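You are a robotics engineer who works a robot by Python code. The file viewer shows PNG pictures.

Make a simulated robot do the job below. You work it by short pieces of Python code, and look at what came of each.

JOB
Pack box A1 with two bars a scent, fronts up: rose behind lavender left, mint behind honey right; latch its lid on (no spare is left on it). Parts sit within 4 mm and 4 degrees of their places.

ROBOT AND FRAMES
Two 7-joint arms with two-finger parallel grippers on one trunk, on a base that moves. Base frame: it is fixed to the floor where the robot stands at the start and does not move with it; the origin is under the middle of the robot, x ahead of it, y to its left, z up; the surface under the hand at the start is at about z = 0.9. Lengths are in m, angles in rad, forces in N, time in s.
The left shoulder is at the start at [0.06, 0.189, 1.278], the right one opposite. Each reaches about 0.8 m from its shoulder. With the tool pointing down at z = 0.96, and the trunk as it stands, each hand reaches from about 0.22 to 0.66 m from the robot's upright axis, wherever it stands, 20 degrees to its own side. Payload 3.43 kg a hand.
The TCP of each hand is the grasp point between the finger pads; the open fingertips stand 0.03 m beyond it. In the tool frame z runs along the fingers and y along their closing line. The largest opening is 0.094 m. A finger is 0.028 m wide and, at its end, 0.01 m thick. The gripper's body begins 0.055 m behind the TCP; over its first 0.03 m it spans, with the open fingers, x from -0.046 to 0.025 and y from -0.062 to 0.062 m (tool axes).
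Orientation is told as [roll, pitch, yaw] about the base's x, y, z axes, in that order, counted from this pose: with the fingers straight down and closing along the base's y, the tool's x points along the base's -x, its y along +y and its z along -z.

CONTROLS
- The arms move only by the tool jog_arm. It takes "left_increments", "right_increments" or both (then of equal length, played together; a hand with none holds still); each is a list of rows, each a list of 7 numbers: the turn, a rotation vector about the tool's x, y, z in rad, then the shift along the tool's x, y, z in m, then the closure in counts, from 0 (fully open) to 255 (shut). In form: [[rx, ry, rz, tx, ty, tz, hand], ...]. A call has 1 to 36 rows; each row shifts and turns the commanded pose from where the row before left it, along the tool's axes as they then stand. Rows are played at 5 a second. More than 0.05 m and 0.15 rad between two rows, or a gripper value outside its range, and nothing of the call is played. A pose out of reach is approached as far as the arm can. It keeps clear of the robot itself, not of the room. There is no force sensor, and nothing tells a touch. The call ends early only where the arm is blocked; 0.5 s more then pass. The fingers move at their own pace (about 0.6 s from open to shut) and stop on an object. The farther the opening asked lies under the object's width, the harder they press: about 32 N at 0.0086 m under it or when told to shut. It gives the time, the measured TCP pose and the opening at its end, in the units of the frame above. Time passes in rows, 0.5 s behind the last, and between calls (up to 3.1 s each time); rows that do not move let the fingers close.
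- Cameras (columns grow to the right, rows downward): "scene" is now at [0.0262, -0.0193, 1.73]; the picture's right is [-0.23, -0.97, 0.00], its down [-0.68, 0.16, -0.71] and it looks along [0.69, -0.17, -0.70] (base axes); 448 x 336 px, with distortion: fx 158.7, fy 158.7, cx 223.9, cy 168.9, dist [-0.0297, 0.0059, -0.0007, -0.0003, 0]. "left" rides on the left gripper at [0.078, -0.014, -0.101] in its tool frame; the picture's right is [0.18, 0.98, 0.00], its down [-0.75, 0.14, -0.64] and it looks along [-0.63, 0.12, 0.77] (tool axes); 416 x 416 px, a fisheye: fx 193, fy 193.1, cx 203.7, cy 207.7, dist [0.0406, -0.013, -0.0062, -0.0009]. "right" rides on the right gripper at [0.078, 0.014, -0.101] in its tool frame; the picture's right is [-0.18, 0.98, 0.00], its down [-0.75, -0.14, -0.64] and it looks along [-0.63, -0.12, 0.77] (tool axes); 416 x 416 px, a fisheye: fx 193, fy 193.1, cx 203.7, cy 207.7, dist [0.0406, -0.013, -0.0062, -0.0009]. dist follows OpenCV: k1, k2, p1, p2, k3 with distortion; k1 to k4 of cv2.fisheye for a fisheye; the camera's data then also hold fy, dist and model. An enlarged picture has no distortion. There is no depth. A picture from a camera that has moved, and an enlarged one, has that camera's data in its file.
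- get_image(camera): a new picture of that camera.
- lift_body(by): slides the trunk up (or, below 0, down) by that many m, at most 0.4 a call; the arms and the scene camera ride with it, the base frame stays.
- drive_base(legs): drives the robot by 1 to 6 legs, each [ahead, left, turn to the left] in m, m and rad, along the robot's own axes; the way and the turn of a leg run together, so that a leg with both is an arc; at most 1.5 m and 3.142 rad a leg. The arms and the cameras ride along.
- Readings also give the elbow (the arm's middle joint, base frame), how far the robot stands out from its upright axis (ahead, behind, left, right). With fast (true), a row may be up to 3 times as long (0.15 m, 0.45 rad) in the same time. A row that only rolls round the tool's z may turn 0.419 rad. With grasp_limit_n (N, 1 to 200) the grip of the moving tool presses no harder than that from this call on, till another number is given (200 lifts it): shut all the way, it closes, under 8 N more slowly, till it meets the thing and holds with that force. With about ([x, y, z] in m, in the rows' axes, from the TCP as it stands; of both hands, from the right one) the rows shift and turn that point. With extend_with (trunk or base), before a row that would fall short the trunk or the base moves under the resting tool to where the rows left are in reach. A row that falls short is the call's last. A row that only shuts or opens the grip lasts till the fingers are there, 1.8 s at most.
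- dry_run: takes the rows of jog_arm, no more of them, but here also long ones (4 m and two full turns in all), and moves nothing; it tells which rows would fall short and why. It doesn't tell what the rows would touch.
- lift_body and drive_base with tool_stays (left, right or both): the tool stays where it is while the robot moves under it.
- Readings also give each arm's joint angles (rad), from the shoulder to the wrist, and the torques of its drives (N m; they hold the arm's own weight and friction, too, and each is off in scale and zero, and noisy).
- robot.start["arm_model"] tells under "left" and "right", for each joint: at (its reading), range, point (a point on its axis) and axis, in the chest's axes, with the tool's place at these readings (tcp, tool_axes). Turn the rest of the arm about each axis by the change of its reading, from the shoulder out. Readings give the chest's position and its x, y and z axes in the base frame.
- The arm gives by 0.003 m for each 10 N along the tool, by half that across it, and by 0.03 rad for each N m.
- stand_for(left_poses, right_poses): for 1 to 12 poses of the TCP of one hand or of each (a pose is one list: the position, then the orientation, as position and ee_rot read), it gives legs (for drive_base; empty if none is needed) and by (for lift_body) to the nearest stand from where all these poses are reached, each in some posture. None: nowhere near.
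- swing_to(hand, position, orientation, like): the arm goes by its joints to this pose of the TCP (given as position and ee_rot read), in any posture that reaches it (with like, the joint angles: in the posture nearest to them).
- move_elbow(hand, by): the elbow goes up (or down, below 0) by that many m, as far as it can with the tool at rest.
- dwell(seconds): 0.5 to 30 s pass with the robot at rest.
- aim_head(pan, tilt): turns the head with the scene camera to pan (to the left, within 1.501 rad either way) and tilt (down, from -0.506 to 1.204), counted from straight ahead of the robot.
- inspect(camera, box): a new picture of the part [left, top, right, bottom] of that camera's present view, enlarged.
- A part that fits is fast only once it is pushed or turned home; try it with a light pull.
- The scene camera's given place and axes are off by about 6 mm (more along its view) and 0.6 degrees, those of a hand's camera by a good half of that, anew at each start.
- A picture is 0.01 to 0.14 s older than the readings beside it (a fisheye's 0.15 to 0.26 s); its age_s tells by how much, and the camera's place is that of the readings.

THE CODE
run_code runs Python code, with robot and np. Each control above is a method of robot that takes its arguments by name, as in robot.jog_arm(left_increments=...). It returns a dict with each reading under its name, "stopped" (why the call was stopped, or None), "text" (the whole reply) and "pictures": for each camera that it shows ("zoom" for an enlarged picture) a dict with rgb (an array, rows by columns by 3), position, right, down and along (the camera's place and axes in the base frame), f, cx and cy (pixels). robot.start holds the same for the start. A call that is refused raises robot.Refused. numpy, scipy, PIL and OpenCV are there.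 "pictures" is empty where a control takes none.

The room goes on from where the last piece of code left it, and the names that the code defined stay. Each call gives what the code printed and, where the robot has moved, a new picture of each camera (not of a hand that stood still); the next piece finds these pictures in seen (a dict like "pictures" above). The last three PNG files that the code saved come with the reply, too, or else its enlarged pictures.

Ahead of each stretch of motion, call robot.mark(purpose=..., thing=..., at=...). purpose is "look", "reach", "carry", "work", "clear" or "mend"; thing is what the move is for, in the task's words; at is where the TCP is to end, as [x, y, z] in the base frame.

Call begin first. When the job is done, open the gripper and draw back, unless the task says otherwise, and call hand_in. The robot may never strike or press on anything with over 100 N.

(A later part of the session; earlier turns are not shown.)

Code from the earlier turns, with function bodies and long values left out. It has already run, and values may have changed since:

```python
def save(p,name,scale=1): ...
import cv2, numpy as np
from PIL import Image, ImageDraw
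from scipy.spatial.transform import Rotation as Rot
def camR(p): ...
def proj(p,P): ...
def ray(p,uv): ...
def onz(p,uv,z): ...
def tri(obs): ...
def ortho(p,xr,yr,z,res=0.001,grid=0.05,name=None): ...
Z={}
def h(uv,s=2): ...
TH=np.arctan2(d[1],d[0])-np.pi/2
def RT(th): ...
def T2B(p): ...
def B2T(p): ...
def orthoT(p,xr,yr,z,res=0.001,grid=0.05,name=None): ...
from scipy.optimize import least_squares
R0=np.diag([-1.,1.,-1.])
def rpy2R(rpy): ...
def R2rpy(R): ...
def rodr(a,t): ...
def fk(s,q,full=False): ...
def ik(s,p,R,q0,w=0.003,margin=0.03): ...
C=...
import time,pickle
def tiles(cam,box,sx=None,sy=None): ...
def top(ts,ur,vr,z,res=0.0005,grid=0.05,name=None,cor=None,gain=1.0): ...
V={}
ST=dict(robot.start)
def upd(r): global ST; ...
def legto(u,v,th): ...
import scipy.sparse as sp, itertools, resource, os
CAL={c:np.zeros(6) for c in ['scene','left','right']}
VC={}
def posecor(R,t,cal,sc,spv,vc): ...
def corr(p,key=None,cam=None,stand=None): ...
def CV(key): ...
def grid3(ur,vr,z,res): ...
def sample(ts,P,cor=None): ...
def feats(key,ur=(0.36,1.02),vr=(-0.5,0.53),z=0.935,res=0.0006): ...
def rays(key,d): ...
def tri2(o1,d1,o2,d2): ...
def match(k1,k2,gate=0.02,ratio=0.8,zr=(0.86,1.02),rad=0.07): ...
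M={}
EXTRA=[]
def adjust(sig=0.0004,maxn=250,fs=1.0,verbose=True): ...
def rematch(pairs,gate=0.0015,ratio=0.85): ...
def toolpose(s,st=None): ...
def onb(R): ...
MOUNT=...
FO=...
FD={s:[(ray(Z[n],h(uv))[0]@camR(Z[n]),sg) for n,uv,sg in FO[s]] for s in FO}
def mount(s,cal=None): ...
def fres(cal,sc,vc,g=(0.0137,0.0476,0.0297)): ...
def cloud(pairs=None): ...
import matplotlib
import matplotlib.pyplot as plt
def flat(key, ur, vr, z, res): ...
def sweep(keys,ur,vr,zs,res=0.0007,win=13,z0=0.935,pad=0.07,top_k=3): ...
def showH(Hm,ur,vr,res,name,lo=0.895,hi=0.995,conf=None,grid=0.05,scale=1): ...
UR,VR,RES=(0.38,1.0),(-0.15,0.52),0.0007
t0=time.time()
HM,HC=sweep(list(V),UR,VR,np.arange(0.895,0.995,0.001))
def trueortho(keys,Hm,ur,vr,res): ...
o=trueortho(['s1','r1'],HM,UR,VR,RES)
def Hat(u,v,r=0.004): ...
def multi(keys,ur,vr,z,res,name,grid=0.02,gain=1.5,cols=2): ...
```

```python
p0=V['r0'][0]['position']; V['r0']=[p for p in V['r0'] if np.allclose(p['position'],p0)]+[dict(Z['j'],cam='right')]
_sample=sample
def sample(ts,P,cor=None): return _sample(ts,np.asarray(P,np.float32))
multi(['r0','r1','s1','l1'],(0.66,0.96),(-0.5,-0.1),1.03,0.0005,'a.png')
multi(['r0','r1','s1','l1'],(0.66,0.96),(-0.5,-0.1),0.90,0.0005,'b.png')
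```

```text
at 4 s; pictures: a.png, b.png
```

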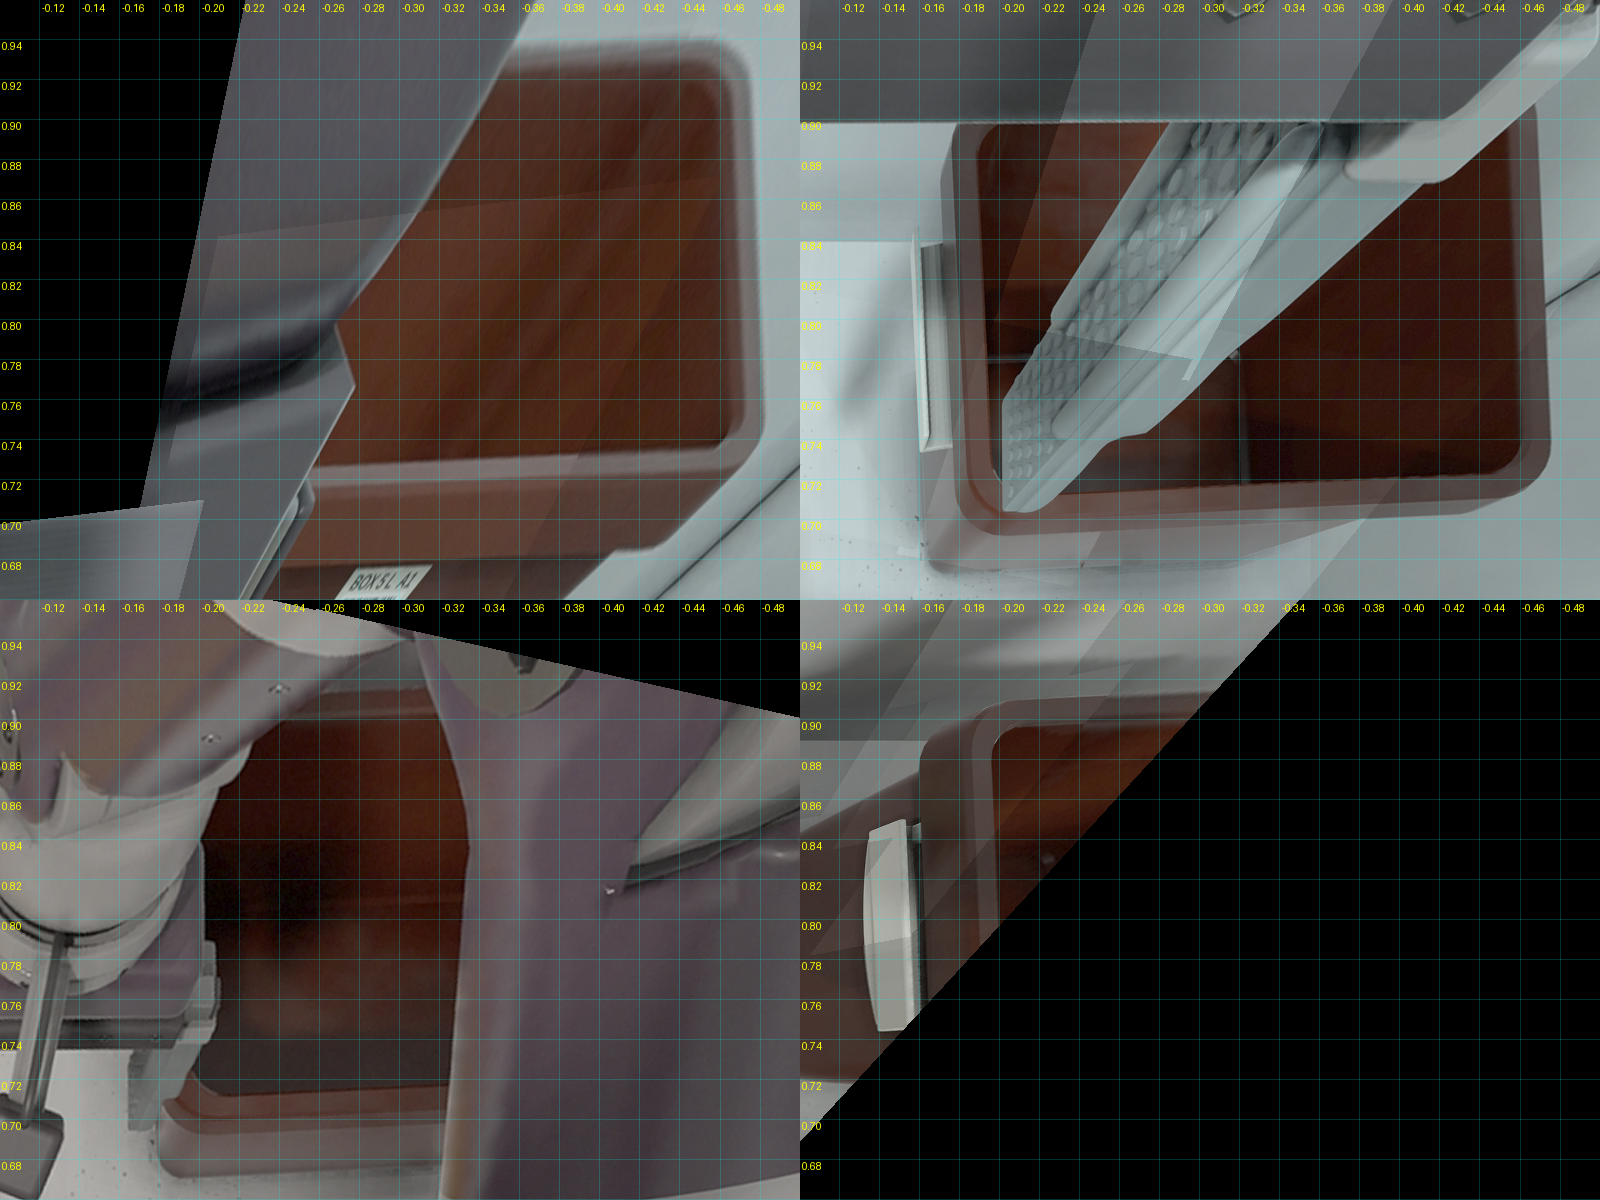

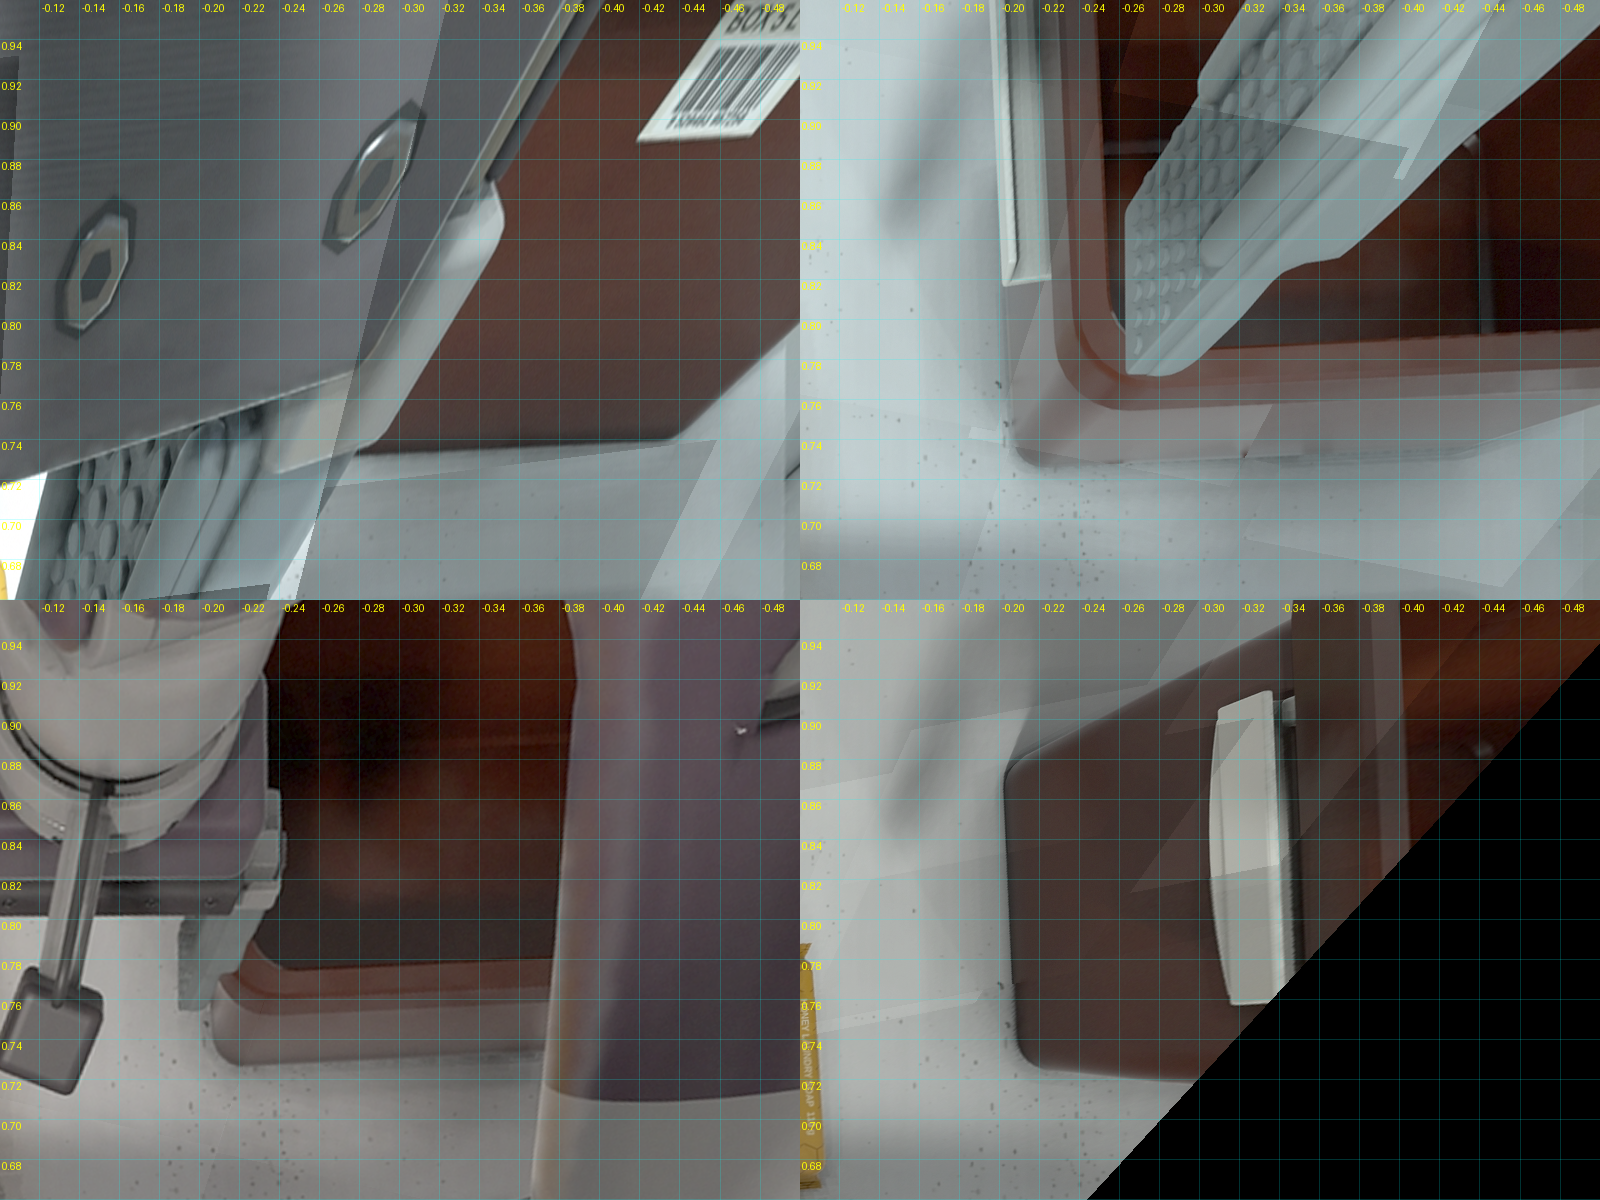

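```python
Z['d']['cam']='left'; Z['i']['cam']='right'; Z['c']['cam']='scene'
zd=corr(Z['d'],'l0'); zi=corr(Z['i'],'r0'); zc=corr(Z['c'],'s0')
pts=[]
for a,b,c in [((120,147),(118,316),(439,586)),((780,412),(703,317),(141,597)),((694,752),(527,585),(175,442)),((105,558),None,(453,427)),((351,288),(341,361),(331,570)),((539,358),(505,359),(246,573)),((519,487),(451,451),(253,519)),((337,421),(298,453),(335,516)),((722,303),(632,246),(827,340)),((425,102),(389,197),None)]:
    o=[(zd,h(a))]+([(zi,h(b))] if b else [])+([(zc,h(c))] if c and c[0]<800 else [])
    X,res=tri(o); pts.append(B2T(X)); print(B2T(X).round(4),res)
pts=np.array(pts); print(np.linalg.norm(pts[:4]-np.roll(pts[:4],1,0),axis=1),np.linalg.norm(pts[4:8]-np.roll(pts[4:8],1,0),axis=1))
ex=(pts[0]+pts[3]-pts[1]-pts[2]); ex[2]=0; ex/=np.linalg.norm(ex); ez=np.array([0,0,1.]); ey=np.cross(ez,ex)
BARS={'roseB':(np.r_[pts[:4].mean(0)[:2],0.9083],np.array([ex,ey,ez]).T)}; print(BARS)
HT=0.0082
def bargrid(res,L=0.065,W=0.042,z=HT):
    X,Y=np.meshgrid(np.arange(-L,L+res/2,res),np.arange(W,-W-res/2,-res)); return np.stack([X,Y,np.full_like(X,z)],-1)
def barview(ts,pose,res=0.0002,z=HT,L=0.065,W=0.042):
    return sample(ts,T2B(bargrid(res,L,W,z)@pose[1].T+pose[0]))
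def gridded(im,res,L=0.065,W=0.042):
    I=Image.fromarray(im); d=ImageDraw.Draw(I,'RGBA')
    for x in np.arange(-0.06,0.061,0.01): d.line([((x+L)/res,0),((x+L)/res,I.height)],fill=(0,255,255,70))
    for y in np.arange(-0.04,0.041,0.01): d.line([(0,(W-y)/res),(I.width,(W-y)/res)],fill=(0,255,255,70))
    return np.array(I)
save(np.vstack([np.hstack([gridded(barview([q],BARS['roseB'],z=z),0.0002) for q in (zd,zi)]) for z in (HT,0)]),'a.png')
```

```text
[0.4153 0.2158 0.9044] [0.0003 0.0005 0.0007]
[0.3986 0.3292 0.9092] [0.0005 0.0001 0.0007]
[0.4669 0.3394 0.9074] [0.0004 0.0004 0.0005]
[0.4833 0.2257 0.9085] [0.0004 0.0004]
[0.414  0.2571 0.9149] [0.0004 0.0006 0.0009]
[0.409  0.2889 0.9161] [0.0004 0.0002 0.0005]
[0.4313 0.2926 0.9157] [0.0004 0.0003 0.0007]
[0.4355 0.2607 0.916 ] [0.     0.0003 0.0003]
[0.3891 0.3132 0.9006] [0.0001 0.0001]
[0.3853 0.2585 0.9009] [0. 0.]
[0.06887491 0.11469552 0.06902036 0.11483797] [0.02185406 0.03216553 0.02256133 0.03218365]
{'roseB': (array([0.44104665, 0.27750264, 0.9083    ]), array([[ 0.14444597,  0.98951269,  0.        ],
       [-0.98951269,  0.14444597,  0.        ],
       [ 0.        , -0.        ,  1.        ]]))}
at 4 s; pictures: a.png
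```

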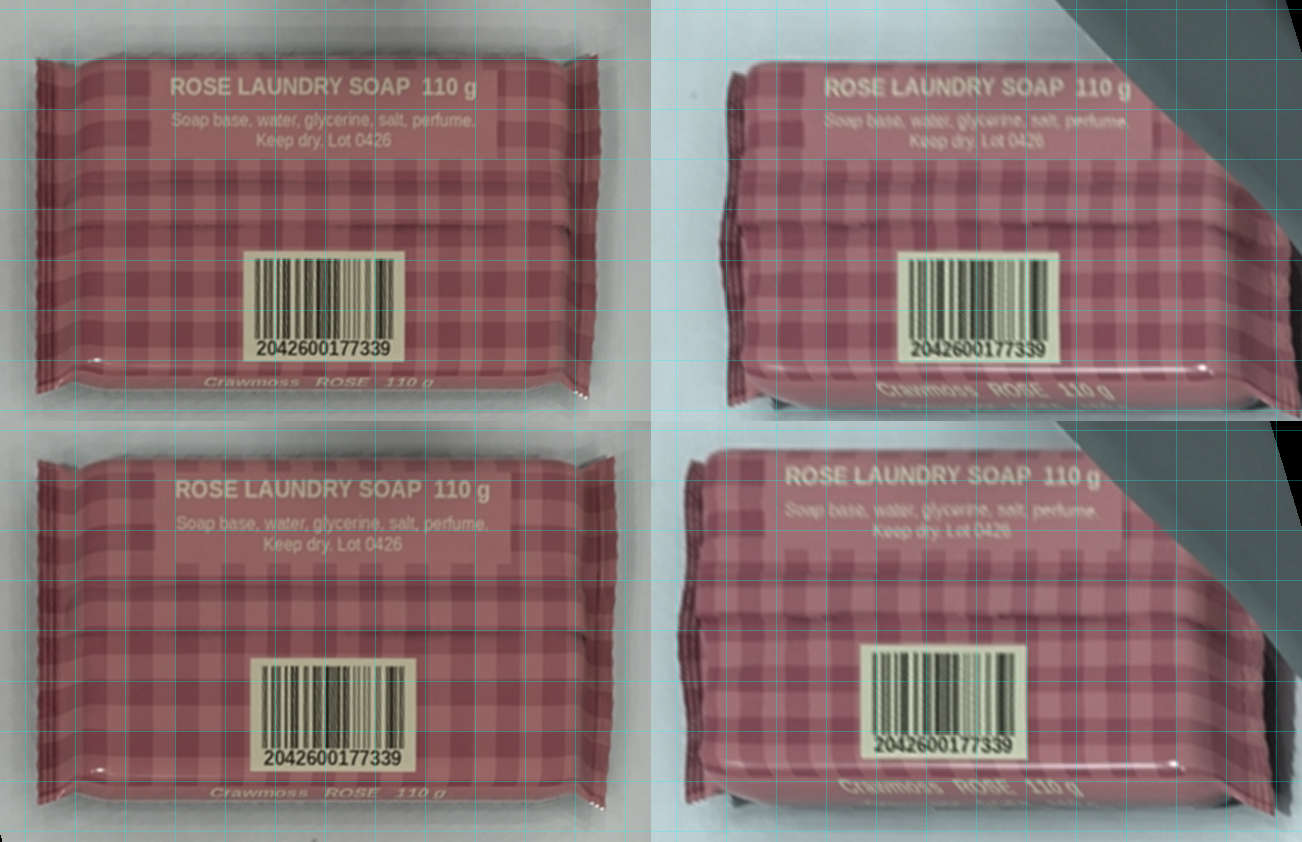

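```python
TRES=0.0004; TL,TW=0.048,0.032
def gray(im): return np.log(cv2.cvtColor(im,cv2.COLOR_RGB2GRAY).astype(np.float32)+15)
def bv(ts,pose,side=1,res=TRES):
    im=barview(ts,pose,res/2,z=HT*side,L=TL,W=TW); m=im.sum(-1)>0
    g=cv2.GaussianBlur(gray(im),(0,0),0.8)[::2,::2]; return g,m[::2,::2]
def band(g,s): return cv2.GaussianBlur(g,(0,0),s)-cv2.GaussianBlur(g,(0,0),max(4*s,5))
G_=bargrid(TRES,TL,TW)
LABM=(np.abs(G_[...,0])<0.019)&(G_[...,1]<-0.0055)&(G_[...,1]>-0.0315)
FULLM=(np.abs(G_[...,0])<0.045)&(np.abs(G_[...,1])<0.0305)
p_,R_=BARS['roseB']; BARS['roseB']=(p_+R_@np.array([-0.0002,-0.0002,0]),R_)
TMP={'rose':bv([zd],BARS['roseB'])[0]}
def near(ts,pose):
    P=T2B(bargrid(0.016,0.064,0.048).reshape(-1,3)@pose[1].T+pose[0]); out=[]
    for p in ts:
        uv=proj(p,P); H,W=p['rgb'].shape[:2]
        if ((uv[:,0]>-40)&(uv[:,0]<W+40)&(uv[:,1]>-40)&(uv[:,1]<H+40)).any(): out.append(p)
    return out
def dpose(pose,x): return (pose[0]+pose[1]@x[:3],pose[1]@Rot.from_rotvec(x[3:]).as_matrix())
def nrm(a,m):
    a=a[m]; a=a-a.mean(); return a/(np.sqrt((a*a).mean())+0.01)
def coarse(ts,pose,tm,mask,side=1,yaws=np.arange(-12,12.1,2),rng=0.012):
    r_=np.where(mask.any(1))[0]; c_=np.where(mask.any(0))[0]; T=band(tm,1.2)[r_[0]:r_[-1]+1,c_[0]:c_[-1]+1]; best=(-9,)
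    n=int(rng/TRES)
    for y in yaws:
        q=dpose(pose,np.array([0,0,0,0,0,np.radians(y)]))
        g=cv2.GaussianBlur(gray(barview(ts,q,TRES/2,z=HT*side,L=TL+n*TRES,W=TW+n*TRES)),(0,0),.8)[::2,::2]; g=band(g,1.2)
        S=cv2.matchTemplate(g[r_[0]:r_[-1]+1+2*n,c_[0]:c_[-1]+1+2*n],T,cv2.TM_CCOEFF_NORMED); i,j=np.unravel_index(S.argmax(),S.shape)
        if S[i,j]>best[0]: best=(S[i,j],dpose(q,np.array([(j-n)*TRES,-(i-n)*TRES,0,0,0,0])))
    return best
def refine(views,pose,tm,mask,side=1,pair=None,scales=(2.5,1.2),masks=None,prior=(0.004,0.004,0.004,0.1,0.1,0.1)):
    views=[near(ts,pose) for ts in views]; keep=[i for i,t in enumerate(views) if t]; views=[views[i] for i in keep]
    if masks is not None: masks=[masks[i] for i in keep]
    stp=np.array([2e-4]*3+[0.006]*3); P0=pose; x=np.zeros(6); pr=np.array(prior)
    for s in scales:
        T=band(tm,s)
        ms=[cv2.erode(np.uint8(bv(t,dpose(P0,x),side)[1]),np.ones((9,9)))>0 for t in views]
        if masks is not None: ms=[a&b for a,b in zip(ms,masks)]
        def f(x):
            gs=[band(bv(t,dpose(P0,x),side)[0],s) for t in views]; out=[]
            for g,m in zip(gs,ms):
                mm=m&mask
                if mm.sum()>200: out.append(nrm(g,mm)-nrm(T,mm))
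            if pair is not None:
                for a,b in itertools.combinations(range(len(gs)),2):
                    mm=ms[a]&ms[b]&pair
                    if mm.sum()>200: out.append(0.7*(nrm(gs[a],mm)-nrm(gs[b],mm)))
            return np.concatenate(out)
        for it in range(6):
            e=f(x); J=np.stack([(f(x+d)-f(x-d))/2 for d in np.diag(stp)],1); w=1/(1+(e/0.8)**2)
            Pw=np.diag(30*(stp/pr)**2); dx=-np.linalg.solve(J.T@(J*w[:,None])+Pw,J.T@(e*w)+Pw@(x/stp)); x=x+1.3*dx*stp
            if np.abs(dx).max()<0.1: break
    pose=dpose(P0,x); T=band(tm,1.2)
    cc=[]
    for t,m in zip(views,ms):
        mm=m&mask; cc.append(round(float(np.corrcoef(band(bv(t,pose,side)[0],1.2)[mm],T[mm])[0,1]),2) if mm.sum()>200 else None)
    return pose,cc
def planefit(pose):
    P=bargrid(0.002,0.04,0.024).reshape(-1,3)@pose[1].T+pose[0]
    z=HM[((UR[1]-P[:,0])/RES).astype(int),((VR[1]-P[:,1])/RES).astype(int)]; A=np.c_[P[:,:2]-pose[0][:2],np.ones(len(P))]
    r=least_squares(lambda c:A@c-z,[0,0,np.median(z)],loss='cauchy',f_scale=0.001).x
    n=np.array([-r[0],-r[1],1]); n/=np.linalg.norm(n); ex=pose[1][:,0]-n*(n@pose[1][:,0]); ex/=np.linalg.norm(ex)
    return (np.r_[pose[0][:2],r[2]]-HT*n,np.array([ex,np.cross(n,ex),n]).T)
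def px2T(c): return np.array([1.0-c[1]*0.0005385,0.52-c[0]*0.0005385,0.93])
def desc(pose):
    p,R=pose; return 'p %s yaw %.1f  long-tilt %.1f  cross-tilt %.1f'%(p.round(4),np.degrees(np.arctan2(R[1,0],R[0,0])),np.degrees(np.arcsin(R[2,0])),np.degrees(np.arcsin(R[2,1])))
INIT={'lav1':((413,387),(422,421)),'honey1':((503,558),(505,523)),'roseC':((543,645),(566,618)),'lav2':((722,458),(746,432)),'lav4':((868,452),(897,438)),
'honey2':((963,391),(997,381)),'mintB':((241,257),(240,222)),'mintL':((137,430),(152,462)),'mintT':((193,680),(226,667)),'mintR':((925,202),(955,219)),'honey3':((767,810),(778,777)),'honey4':((905,728),(920,697)),'honey5':((798,620),(780,590))}
CVS={k:CV(k) for k in V}
t0=time.time()
for n,(a,b) in INIT.items():
    c=px2T(b); ey=c-px2T(a); ey/=np.linalg.norm(ey); pose=planefit((c,np.array([np.cross(ey,ez),ey,ez]).T))
    k='r1' if n=='honey3' else 'l1'
    s,pose=coarse(near(CVS[k],pose),pose,TMP['rose'],LABM); pose=planefit(pose)
    pose,cc=refine([CVS[k] for k in (['l1','r1','s1'] if n not in('mintL','mintT') else ['l1','r1','s0'])],pose,TMP['rose'],LABM,pair=FULLM,scales=(1.5,))
    BARS[n]=pose; print(n,round(s,2),desc(pose),cc,round(time.time()-t0))
names=list(INIT); ims=[gridded(barview(CVS['l1' if n!='honey3' else 'r1'],BARS[n],0.0003,L=0.065,W=0.05),0.0003,W=0.05) for n in names]; ims+=[ims[0]*0]*3
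save(np.vstack([np.hstack(ims[i:i+4]) for i in range(0,16,4)]),'a.png')
```

```text
lav1 0.83 p [0.7737 0.2915 0.9584] yaw 107.0  long-tilt -1.7  cross-tilt 0.3 [0.84, 0.84, 0.78] 6
honey1 0.73 p [0.7155 0.2469 0.9464] yaw -94.1  long-tilt 6.1  cross-tilt -10.3 [0.52, 0.52, 0.45] 15
roseC 0.96 p [0.6649 0.2145 0.9321] yaw -129.3  long-tilt 9.7  cross-tilt -8.3 [0.82, 0.82, 0.82] 25
lav2 0.85 p [0.7706 0.1226 0.9347] yaw -122.6  long-tilt -12.2  cross-tilt 0.0 [0.34, 0.32, 0.3] 36
lav4 0.84 p [0.7635 0.0405 0.9334] yaw -153.0  long-tilt -4.2  cross-tilt -16.4 [0.28, 0.32, 0.28] 46
honey2 0.77 p [ 0.7938 -0.0161  0.9402] yaw -161.4  long-tilt -0.3  cross-tilt -0.3 [0.76, 0.63, 0.74] 54
mintB 0.86 p [0.8809 0.3898 0.9179] yaw -87.2  long-tilt 10.9  cross-tilt -0.4 [0.83, 0.81, 0.75] 62
mintL 0.87 p [0.7499 0.4361 0.9308] yaw 115.7  long-tilt -7.4  cross-tilt 0.1 [0.85, 0.81, 0.75] 73
mintT 0.84 p [0.6398 0.3989 0.9085] yaw -156.5  long-tilt -0.0  cross-tilt 0.0 [0.86, 0.77, 0.74] 79
mintR 0.83 p [0.8838 0.0038 0.9247] yaw 154.6  long-tilt -0.0  cross-tilt -0.1 [0.86, 0.72, 0.77] 86
honey3 0.77 p [0.5813 0.1014 0.9239] yaw -108.0  long-tilt -0.5  cross-tilt 0.3 [0.84, 0.76, 0.73] 97
honey4 0.73 p [0.6296 0.024  0.9356] yaw -113.6  long-tilt 0.1  cross-tilt 21.8 [0.38, 0.35, 0.33] 107
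honey5 0.74 p [0.6862 0.1014 0.9384] yaw -59.3  long-tilt 6.2  cross-tilt 20.2 [0.4, 0.37, 0.37] 118
at 4 s; pictures: a.png
```

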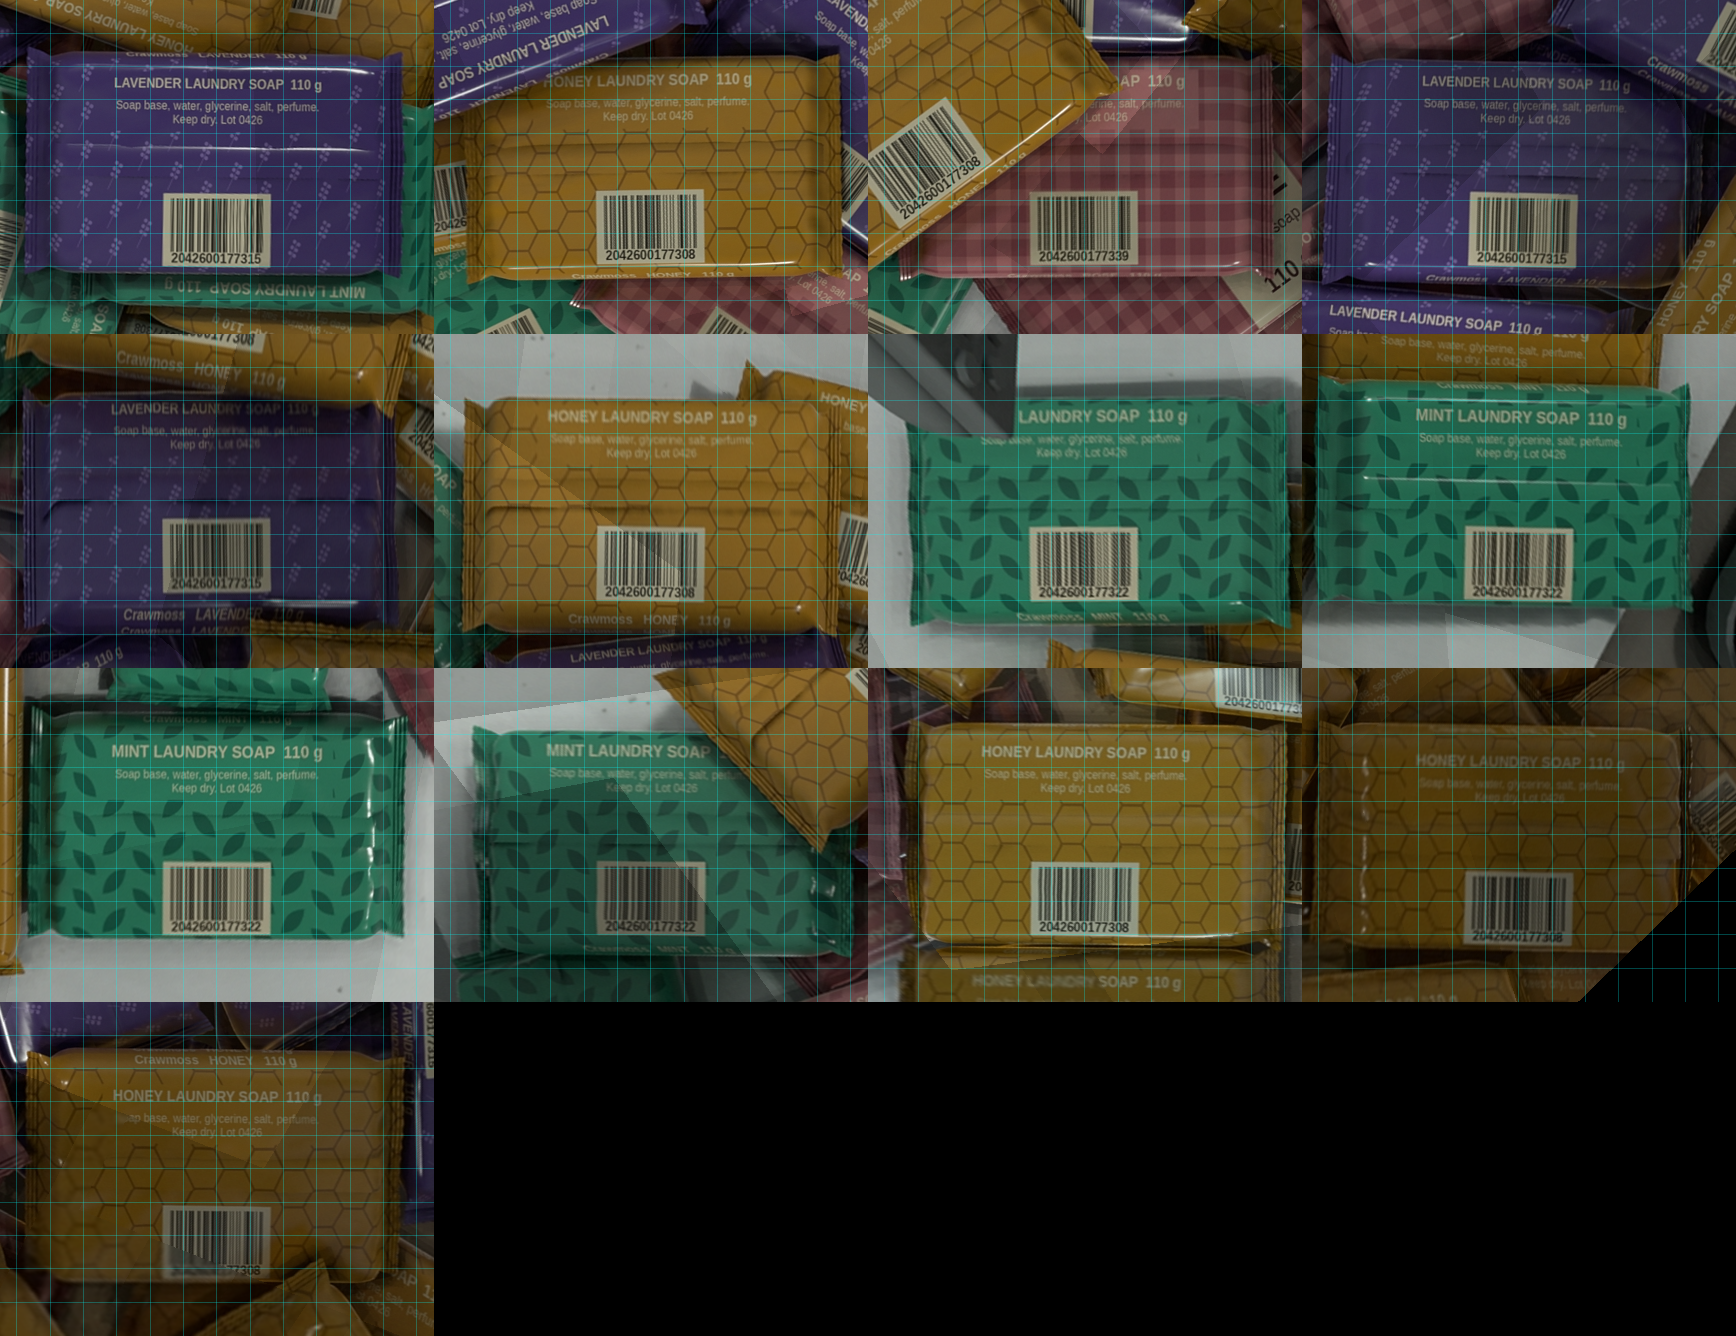

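```python
TMP['honey']=bv(CVS['r1'],BARS['honey3'])[0]; TMP['mint']=bv(CVS['l1'],BARS['mintT'])[0]
TMP['lav']=np.median([bv(CVS[k],BARS['lav1'])[0] for k in ['l1','r1','s1']],0).astype(np.float32)
scent=lambda n:[s for s in ['rose','honey','mint','lav'] if n.startswith(s)][0]
for n in ['honey1','lav2','lav4','honey4','honey5','honey2']:
    s,pose=coarse(near(CVS['l1'],BARS[n]),BARS[n],TMP[scent(n)],FULLM,yaws=[-2,0,2],rng=0.006)
    pose,cc=refine([CVS[k] for k in ['l1','r1','s1']],pose,TMP[scent(n)],FULLM,scales=(1.5,)); BARS[n]=pose; print(n,round(s,2),desc(pose),cc)
c=px2T((425,790)); c[2]=0.9083; a=np.radians(-90-38); BARS['roseA']=(c,RT(a))
save(np.vstack([np.hstack([gridded(barview(CVS[k],BARS['roseA'],0.0002,z=z,W=0.06),0.0002,W=0.06) for k in ['r1','s1']]) for z in (HT,0)]),'a.png')
names=['lav2','lav4']
save(np.vstack([np.hstack([gridded(barview(CVS[k],BARS[n],0.0003,L=0.08,W=0.07),0.0003,L=0.08,W=0.07) for k in ['l1','r1','s1']]) for n in names]),'b.png')
```

```text
honey1 0.75 p [0.7167 0.2474 0.9461] yaw -92.6  long-tilt 5.7  cross-tilt -10.5 [0.78, 0.8, 0.78]
lav2 0.76 p [0.7698 0.1213 0.9345] yaw -123.4  long-tilt -12.1  cross-tilt 0.4 [0.84, 0.74, 0.8]
lav4 0.76 p [0.7651 0.0385 0.9328] yaw -152.0  long-tilt -4.7  cross-tilt -15.9 [0.83, 0.41, 0.71]
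honey4 0.76 p [0.6271 0.025  0.9346] yaw -114.1  long-tilt -0.1  cross-tilt 22.0 [0.91, 0.75, 0.86]
honey5 0.78 p [0.6839 0.1    0.9375] yaw -59.3  long-tilt 6.2  cross-tilt 20.5 [0.8, 0.8, 0.82]
honey2 0.81 p [ 0.794  -0.0165  0.9402] yaw -161.5  long-tilt -0.4  cross-tilt -0.2 [0.81, 0.75, 0.76]
at 4 s; pictures: a.png, b.png
```

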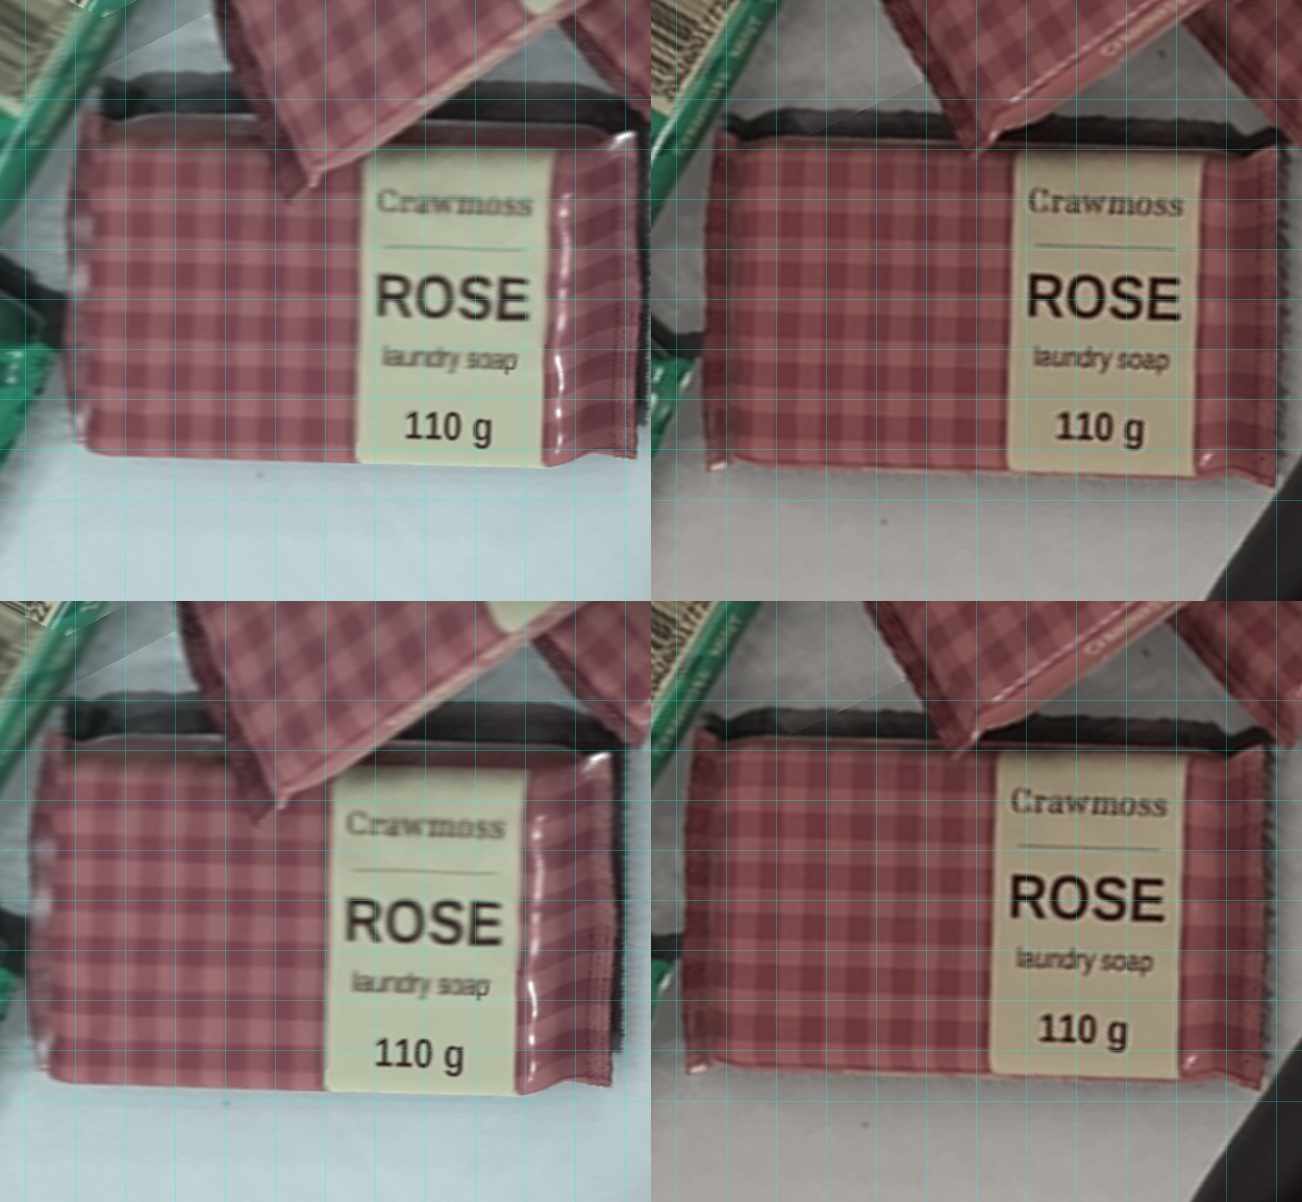

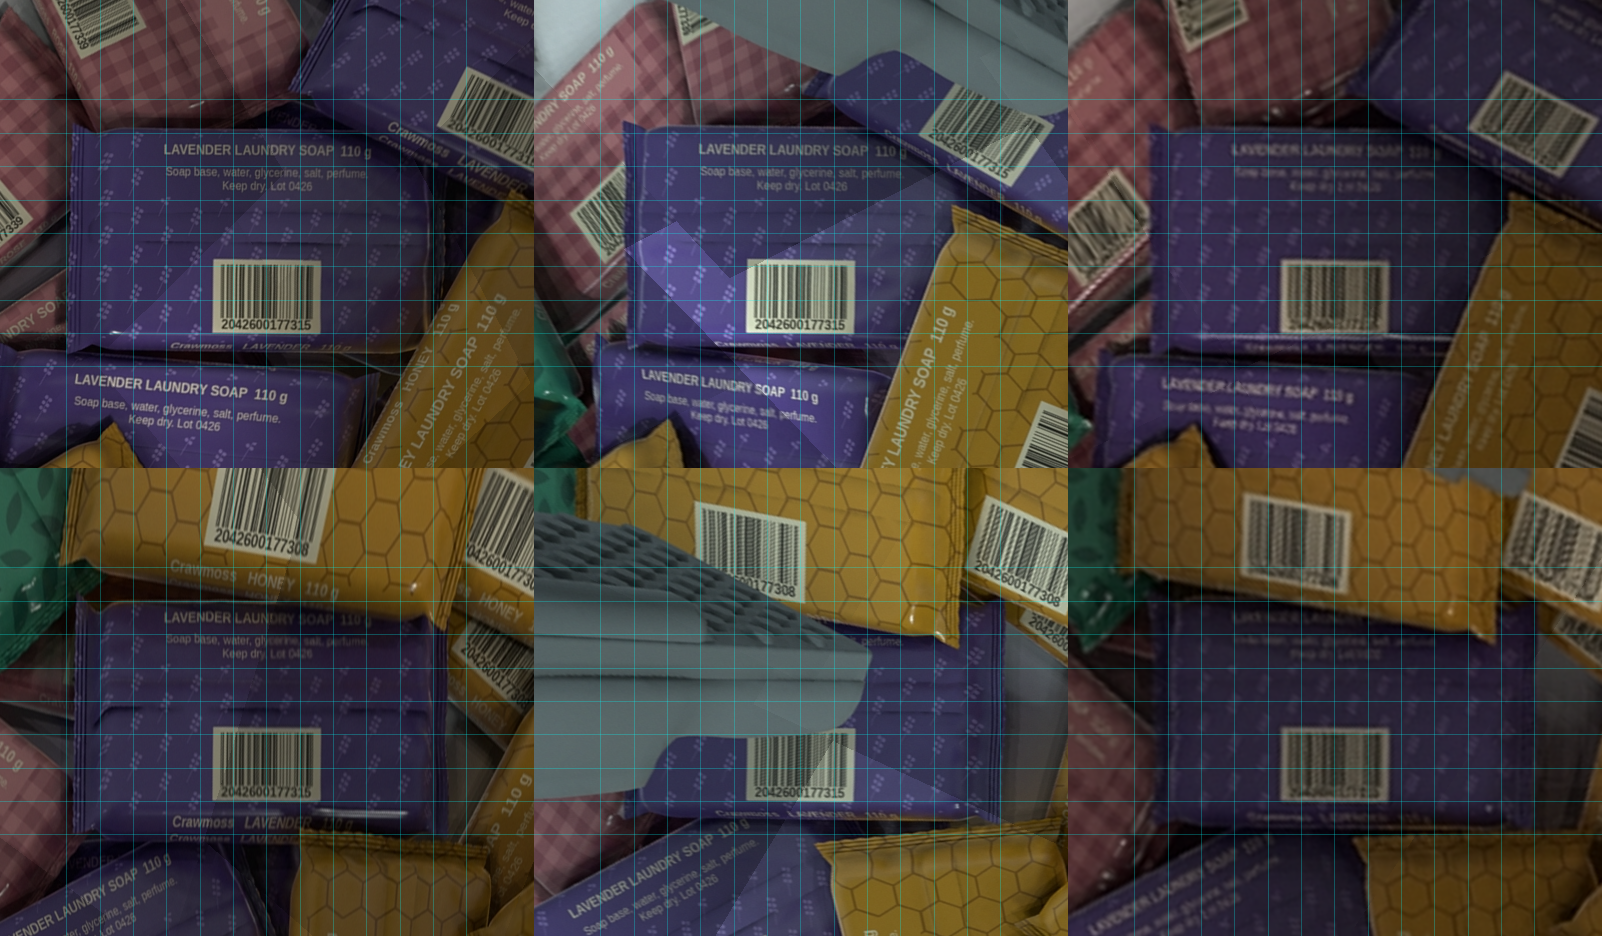

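```python
BARS['roseA']=dpose(BARS['roseA'],np.array([0.0022,-0.0008,0,0,0,np.radians(-1.7)]))
TMP['front']=bv(CVS['s1'],BARS['roseA'])[0]
RTH=RT(TH)
def tool(s,st=None):
    p,R=toolpose(s,st); return B2T(p),RTH.T@R
def chest(dz=0,du=0,dv=0):
    return B2T(ST['chest position'])+np.array([du,dv,dz]),RTH.T@onb(np.array(ST['chest axes']).T)
def fkT(s,q,ch=None,full=False):
    c,C=ch or chest(); o=fk(s,q,full)
    return (C@(o[0]+np.array([0.002,0,-0.001]))+c,C@o[1])+((o[2]@C.T+c,) if full else ())
def ikT(s,pose,q0,ch=None,**k):
    c,C=ch or chest(); return ik(s,C.T@(pose[0]-c)-np.array([0.002,0,-0.001]),C.T@pose[1],np.array(q0,float),**k)
def frame(x,z):
    z=np.array(z,float); z/=np.linalg.norm(z); x=np.array(x,float); x-=z*(x@z); x/=np.linalg.norm(x); return np.array([x,np.cross(z,x),z]).T
def grasp(bar,sx,dx,g):
    # tool pose on a bar: tool x = sx * bar x, TCP at bar x = dx, finger tips g under the top face
    p,R=bar; return (p+R@np.array([dx,0,HT-g+0.03]),frame(sx*R[:,0],-R[:,2]))
print(chest()); qL=ST['left_joint angles']; qR=ST['right_joint angles']
for n in ['lav1','honey1','roseC','honey2','lav4','mintL','mintB','mintT','honey3']:
    for sx in (1,-1):
        G=grasp(BARS[n],sx,0,0.012); q,e1,e2=ikT('left',G,qL); print(n,sx,'cam dir',G[1][:,0].round(2),q.round(2),round(e1,4),round(e2,3))
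for sx in (1,-1):
    G=grasp(BARS['roseA'],sx,-0.03,0.012); q,e1,e2=ikT('right',G,[-1,0.9,0,1.3,0,0.8,0]); print('roseA',sx,G[1][:,0].round(2),q.round(2),round(e1,4),round(e2,3))
for c,x in [((0.835,-0.285,0.935),(0,-1,0)),((0.84,-0.365,0.935),(0,1,0)),((0.84,-0.365,1.1),(0,1,0))]:
    q,e1,e2=ikT('right',(np.array(c),frame(x,[0,0,-1])),qR); print('box',c,q.round(2),round(e1,4),round(e2,3))
for hp in [(0.68,0,1.15),(0.75,0,1.15),(0.72,0,1.22)]:
  for x in [(1,0,0),(-1,0,0)]:
    for s,sg in [('left',1),('right',-1)]:
        for j5 in (1.5,-1.5):
            q,e1,e2=ikT(s,(np.array(hp)+[0,sg*0.034,0],frame(x,[0,-sg,0])),[0,0.8,0.2,1.6,j5,-1.5,0])
            if e1<1e-3 and e2<0.01 and q[4]*j5>0: print(hp,x,s,q.round(2))
# finger profile on the plane x=0.014 of the tool
ims=[]
for s,k in [('left','l1'),('right','r1')]:
    Rm,tm=mount(s); ts=[dict(p,position=tm,right=Rm[:,0],down=Rm[:,1],along=Rm[:,2]) for p in V[k]+tiles(s,[40,190,350,300],62,55)]
    Y,Zz=np.meshgrid(np.arange(-0.075,0.075,0.0002),np.arange(-0.07,0.04,0.0002)); im=Image.fromarray(sample(ts,np.stack([np.full_like(Y,0.014),Y,Zz],-1))); d=ImageDraw.Draw(im,'RGBA')
    for y in np.arange(-0.07,0.071,0.01): d.line([((y+.075)/.0002,0),((y+.075)/.0002,600)],fill=(0,255,255,70)); d.text(((y+.075)/.0002,0),'%.2f'%y)
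    for z in np.arange(-0.06,0.04,0.01): d.line([(0,(z+.07)/.0002),(800,(z+.07)/.0002)],fill=(0,255,255,70)); d.text((0,(z+.07)/.0002),'%.2f'%z)
    ims.append(np.array(im))
save(np.hstack(ims),'a.png')
```

```text
(array([0.31509769, 0.01042318, 1.357     ]), array([[ 9.99993107e-01, -3.05464157e-03,  2.11051354e-03],
       [ 3.05415495e-03,  9.99995309e-01,  2.33756369e-04],
       [-2.11121769e-03, -2.27308922e-04,  9.99997746e-01]]))
lav1 1 cam dir [-0.29  0.96 -0.03] [ 0.24  1.07  0.24  1.54  0.1   0.29 -1.62] 0.0 0.001
lav1 -1 cam dir [ 0.29 -0.96  0.03] [0.24 1.11 0.15 1.6  0.11 0.28 1.51] 0.0 0.001
honey1 1 cam dir [-0.04 -0.99  0.1 ] [0.17 1.13 0.19 1.63 0.14 0.4  1.2 ] 0.0 0.0
honey1 -1 cam dir [ 0.04  0.99 -0.1 ] [ 0.17  1.08  0.28  1.58  0.14  0.41 -1.93] 0.0 0.001
roseC 1 cam dir [-0.62 -0.76  0.17] [0.07 1.08 0.29 1.75 0.09 0.24 0.71] 0.0 0.0
roseC -1 cam dir [ 0.62  0.76 -0.17] [ 0.07  1.03  0.4   1.68  0.08  0.26 -2.42] 0.0 0.001
honey2 1 cam dir [-0.95 -0.32 -0.01] [-0.48  1.3   0.07  1.29 -0.02  0.47  0.81] 0.0001 0.0
honey2 -1 cam dir [0.95 0.32 0.01] [-0.48  1.3   0.07  1.29 -0.02  0.47 -2.32] 0.0001 0.001
lav4 1 cam dir [-0.88 -0.47 -0.08] [-0.51  1.31  0.13  1.26 -0.35  0.67  1.31] 0.0 0.0
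lav4 -1 cam dir [0.88 0.47 0.08] [-0.51  1.35  0.04  1.32 -0.36  0.66 -1.82] 0.0001 0.0
mintL 1 cam dir [-0.43  0.89 -0.13] [ 0.63  1.22  0.22  1.29  0.3   0.45 -2.02] 0.0001 0.001
mintL -1 cam dir [ 0.43 -0.89  0.13] [0.63 1.29 0.08 1.39 0.31 0.43 1.11] 0.0001 0.0
mintB 1 cam dir [ 0.05 -0.98  0.19] [ 0.43  1.76 -0.21  0.73  0.22  0.93  1.05] 0.0082 0.028
mintB -1 cam dir [-0.05  0.98 -0.19] [ 0.43  1.76 -0.21  0.73  0.22  0.93 -2.09] 0.0081 0.028
mintT 1 cam dir [-0.92 -0.4  -0.  ] [ 0.64  1.1   0.36  1.7  -0.07 -0.02 -0.17] 0.0 0.0
mintT -1 cam dir [0.92 0.4  0.  ] [ 0.64  1.04  0.47  1.62 -1.64 -0.   -1.74] 0.0001 0.0
honey3 1 cam dir [-0.31 -0.95 -0.01] [-0.45  0.91  0.64  1.93  0.03 -0.34  1.68] 0.0001 0.0
honey3 -1 cam dir [0.31 0.95 0.01] [-0.45  0.94  0.6   1.96  0.03 -0.36 -1.46] 0.0001 0.0
roseA 1 [-0.64 -0.77  0.  ] [-1.15  1.68 -0.07  0.71 -0.    0.82  0.28] 0.0001 0.0
roseA -1 [0.64 0.77 0.  ] [-1.15  1.68 -0.07  0.71 -0.    0.82 -2.86] 0.0001 0.001
box (0.835, -0.285, 0.935) [ 0.23  1.36  0.14  1.15 -0.    0.48 -1.8 ] 0.0001 0.001
box (0.84, -0.365, 0.935) [0.38 1.47 0.07 1.   0.   0.6  1.19] 0.0001 0.0
box (0.84, -0.365, 1.1) [0.38 1.01 0.1  1.29 0.   0.74 1.19] 0.0001 0.0
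(0.68, 0, 1.15) (1, 0, 0) left [ 0.13  0.9   0.66  1.61 -1.7  -1.57 -1.61]
(0.68, 0, 1.15) (1, 0, 0) right [ 0.2   0.9   0.65  1.61 -1.77 -1.56 -1.6 ]
(0.68, 0, 1.15) (-1, 0, 0) left [ 0.13  1.1   0.3   1.86 -1.7  -1.56  1.46]
(0.68, 0, 1.15) (-1, 0, 0) right [ 0.2   1.1   0.29  1.85 -1.77 -1.55  1.47]
(0.75, 0, 1.15) (1, 0, 0) left [ 0.1   1.04  0.49  1.45 -1.68 -1.59 -1.4 ]
(0.75, 0, 1.15) (1, 0, 0) right [ 0.16  1.04  0.48  1.44 -1.73 -1.6  -1.4 ]
(0.75, 0, 1.15) (-1, 0, 0) left [ 0.1   1.17  0.2   1.64 -1.68 -1.58  1.7 ]
(0.75, 0, 1.15) (-1, 0, 0) right [ 0.16  1.18  0.2   1.63 -1.73 -1.59  1.7 ]
(0.72, 0, 1.22) (1, 0, 0) left [ 0.11  0.75  0.54  1.69 -1.68 -1.59 -1.41]
(0.72, 0, 1.22) (1, 0, 0) right [ 0.18  0.76  0.54  1.68 -1.74 -1.6  -1.41]
(0.72, 0, 1.22) (-1, 0, 0) left [ 0.11  0.92  0.22  1.89 -1.69 -1.58  1.67]
(0.72, 0, 1.22) (-1, 0, 0) right [ 0.18  0.93  0.22  1.89 -1.74 -1.59  1.68]
at 4 s; pictures: a.png
```

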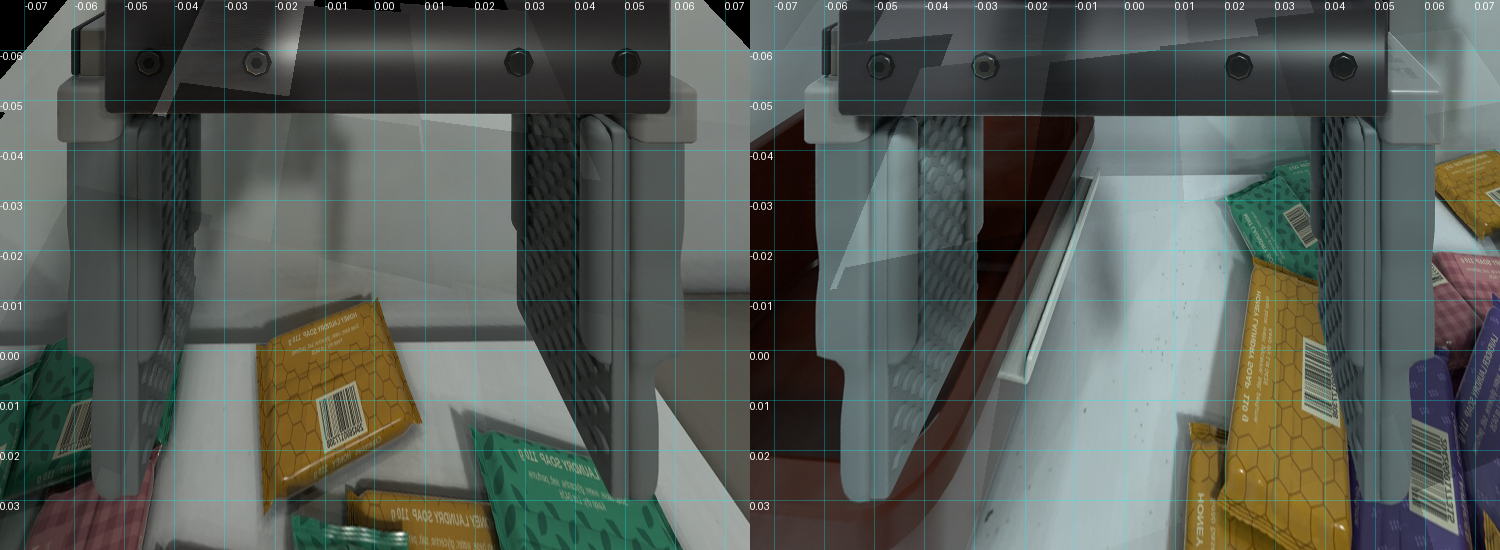

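```python
from scipy.spatial.transform import Slerp
CMD={}
for s,k in [('left','l1'),('right','r1')]:
    c=CV(k)[0]; Rm,tm=mount(s); R=camR(c)@Rm.T; p=c['position']-R@tm
    print(s,B2T(p).round(4),tool(s)[0].round(4),fkT(s,ST[s+'_joint angles'])[0].round(4),Rot.from_matrix(RTH.T@R@R0.T).as_rotvec().round(4),Rot.from_matrix(tool(s)[1]@R0.T).as_rotvec().round(4))
    CMD[s]=[(B2T(p)+tool(s)[0])/2,RT(ST['robot x, y, heading'][2]-TH-0.0005)@Rot.from_euler('y',0.002).as_matrix()@R0,0.0]
def cnt(w): return float(np.clip(255*(1-w/0.094),0,255))
def rows_of(start,poses):
    p,R=start[0],start[1]; out=[]
    for p2,R2,g in poses:
        out.append([float(a) for a in np.r_[Rot.from_matrix(R.T@R2).as_rotvec(),R.T@(p2-p),g]]); p,R=p2,R2
    return out
def interp(a,b,t):
    return (a[0]+(b[0]-a[0])*t, a[1]@Rot.from_rotvec(Rot.from_matrix(a[1].T@b[1]).as_rotvec()*t).as_matrix(), a[2]+(b[2]-a[2])*t)
def cost(a,b,vs=0.048,ws=0.145): return max(np.linalg.norm(b[0]-a[0])/vs,Rot.from_matrix(a[1].T@b[1]).magnitude()/ws)
def line(a,b,n=None,vs=0.048,ws=0.145):
    n=n or max(1,int(np.ceil(cost(a,b,vs,ws)))); return [interp(a,b,(i+1)/n) for i in range(n)]
def resample(dense,n=None,vs=0.047,ws=0.14):
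    c=np.r_[0,np.cumsum([cost(a,b,vs,ws) for a,b in zip(dense[:-1],dense[1:])])]+np.arange(len(dense))*1e-9
    n=max(n or 1,int(np.ceil(c[-1]))); out=[]
    for t in np.linspace(0,c[-1],n+1)[1:]:
        i=min(np.searchsorted(c,t,side='right')-1,len(dense)-2); out.append(interp(dense[i],dense[i+1],(t-c[i])/(c[i+1]-c[i])))
    return out
def jpath(s,q0,q1,g=0,prof=None,N=60):
    q0,q1=np.array(q0),np.array(q1); out=[];Q=[]
    for t in np.linspace(0,1,N+1):
        tt=np.full(7,t)
        for j,(a,b) in (prof or {}).items():
            x=np.clip((t-a)/(b-a),0,1); tt[j]=x
        q=q0+(q1-q0)*tt; Q.append(q); out.append(fkT(s,q)+(g,))
    return out,np.array(Q)
HP=np.array([0.70,0.0,1.17])
qh={}
for s,sg in [('left',1),('right',-1)]:
    for x in (1,-1): qh[s,x]=ikT(s,(HP+[0,sg*0.08,0],frame((x,0,0),[0,-sg,0])),[0,0.8,0.2,1.6,-1.5,-1.5,-1.5*x])[0]
for prof in [None,{4:(0.35,1.0)}]:
    d,Q=jpath('right',qR,qh['right',1],prof=prof); P=resample(d); print(len(P))
    print(robot.dry_run(right_increments=rows_of(d[0],P))['text'])
G=grasp(BARS['roseA'],1,-0.03,0.012); a=tuple(CMD['right']); b=(G[0]+[0,0,0.07],G[1],0)
print(robot.dry_run(right_increments=rows_of(a,line(a,b)+line(b,G+(0,))))['text'])
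```

```text
left [0.7895 0.2397 1.2078] [0.7912 0.2388 1.2082] [0.791  0.2392 1.2076] [-0.0001  0.002   0.0025] [-0.      0.001   0.0027]
right [ 0.6479 -0.0901  1.1936] [ 0.6466 -0.0917  1.1934] [ 0.648  -0.0922  1.1945] [0.0018 0.0019 0.0036] [0.001  0.004  0.0047]
24
every row is in reach
24
every row is in reach
every row is in reach
at 4 s; pictures: scene
```

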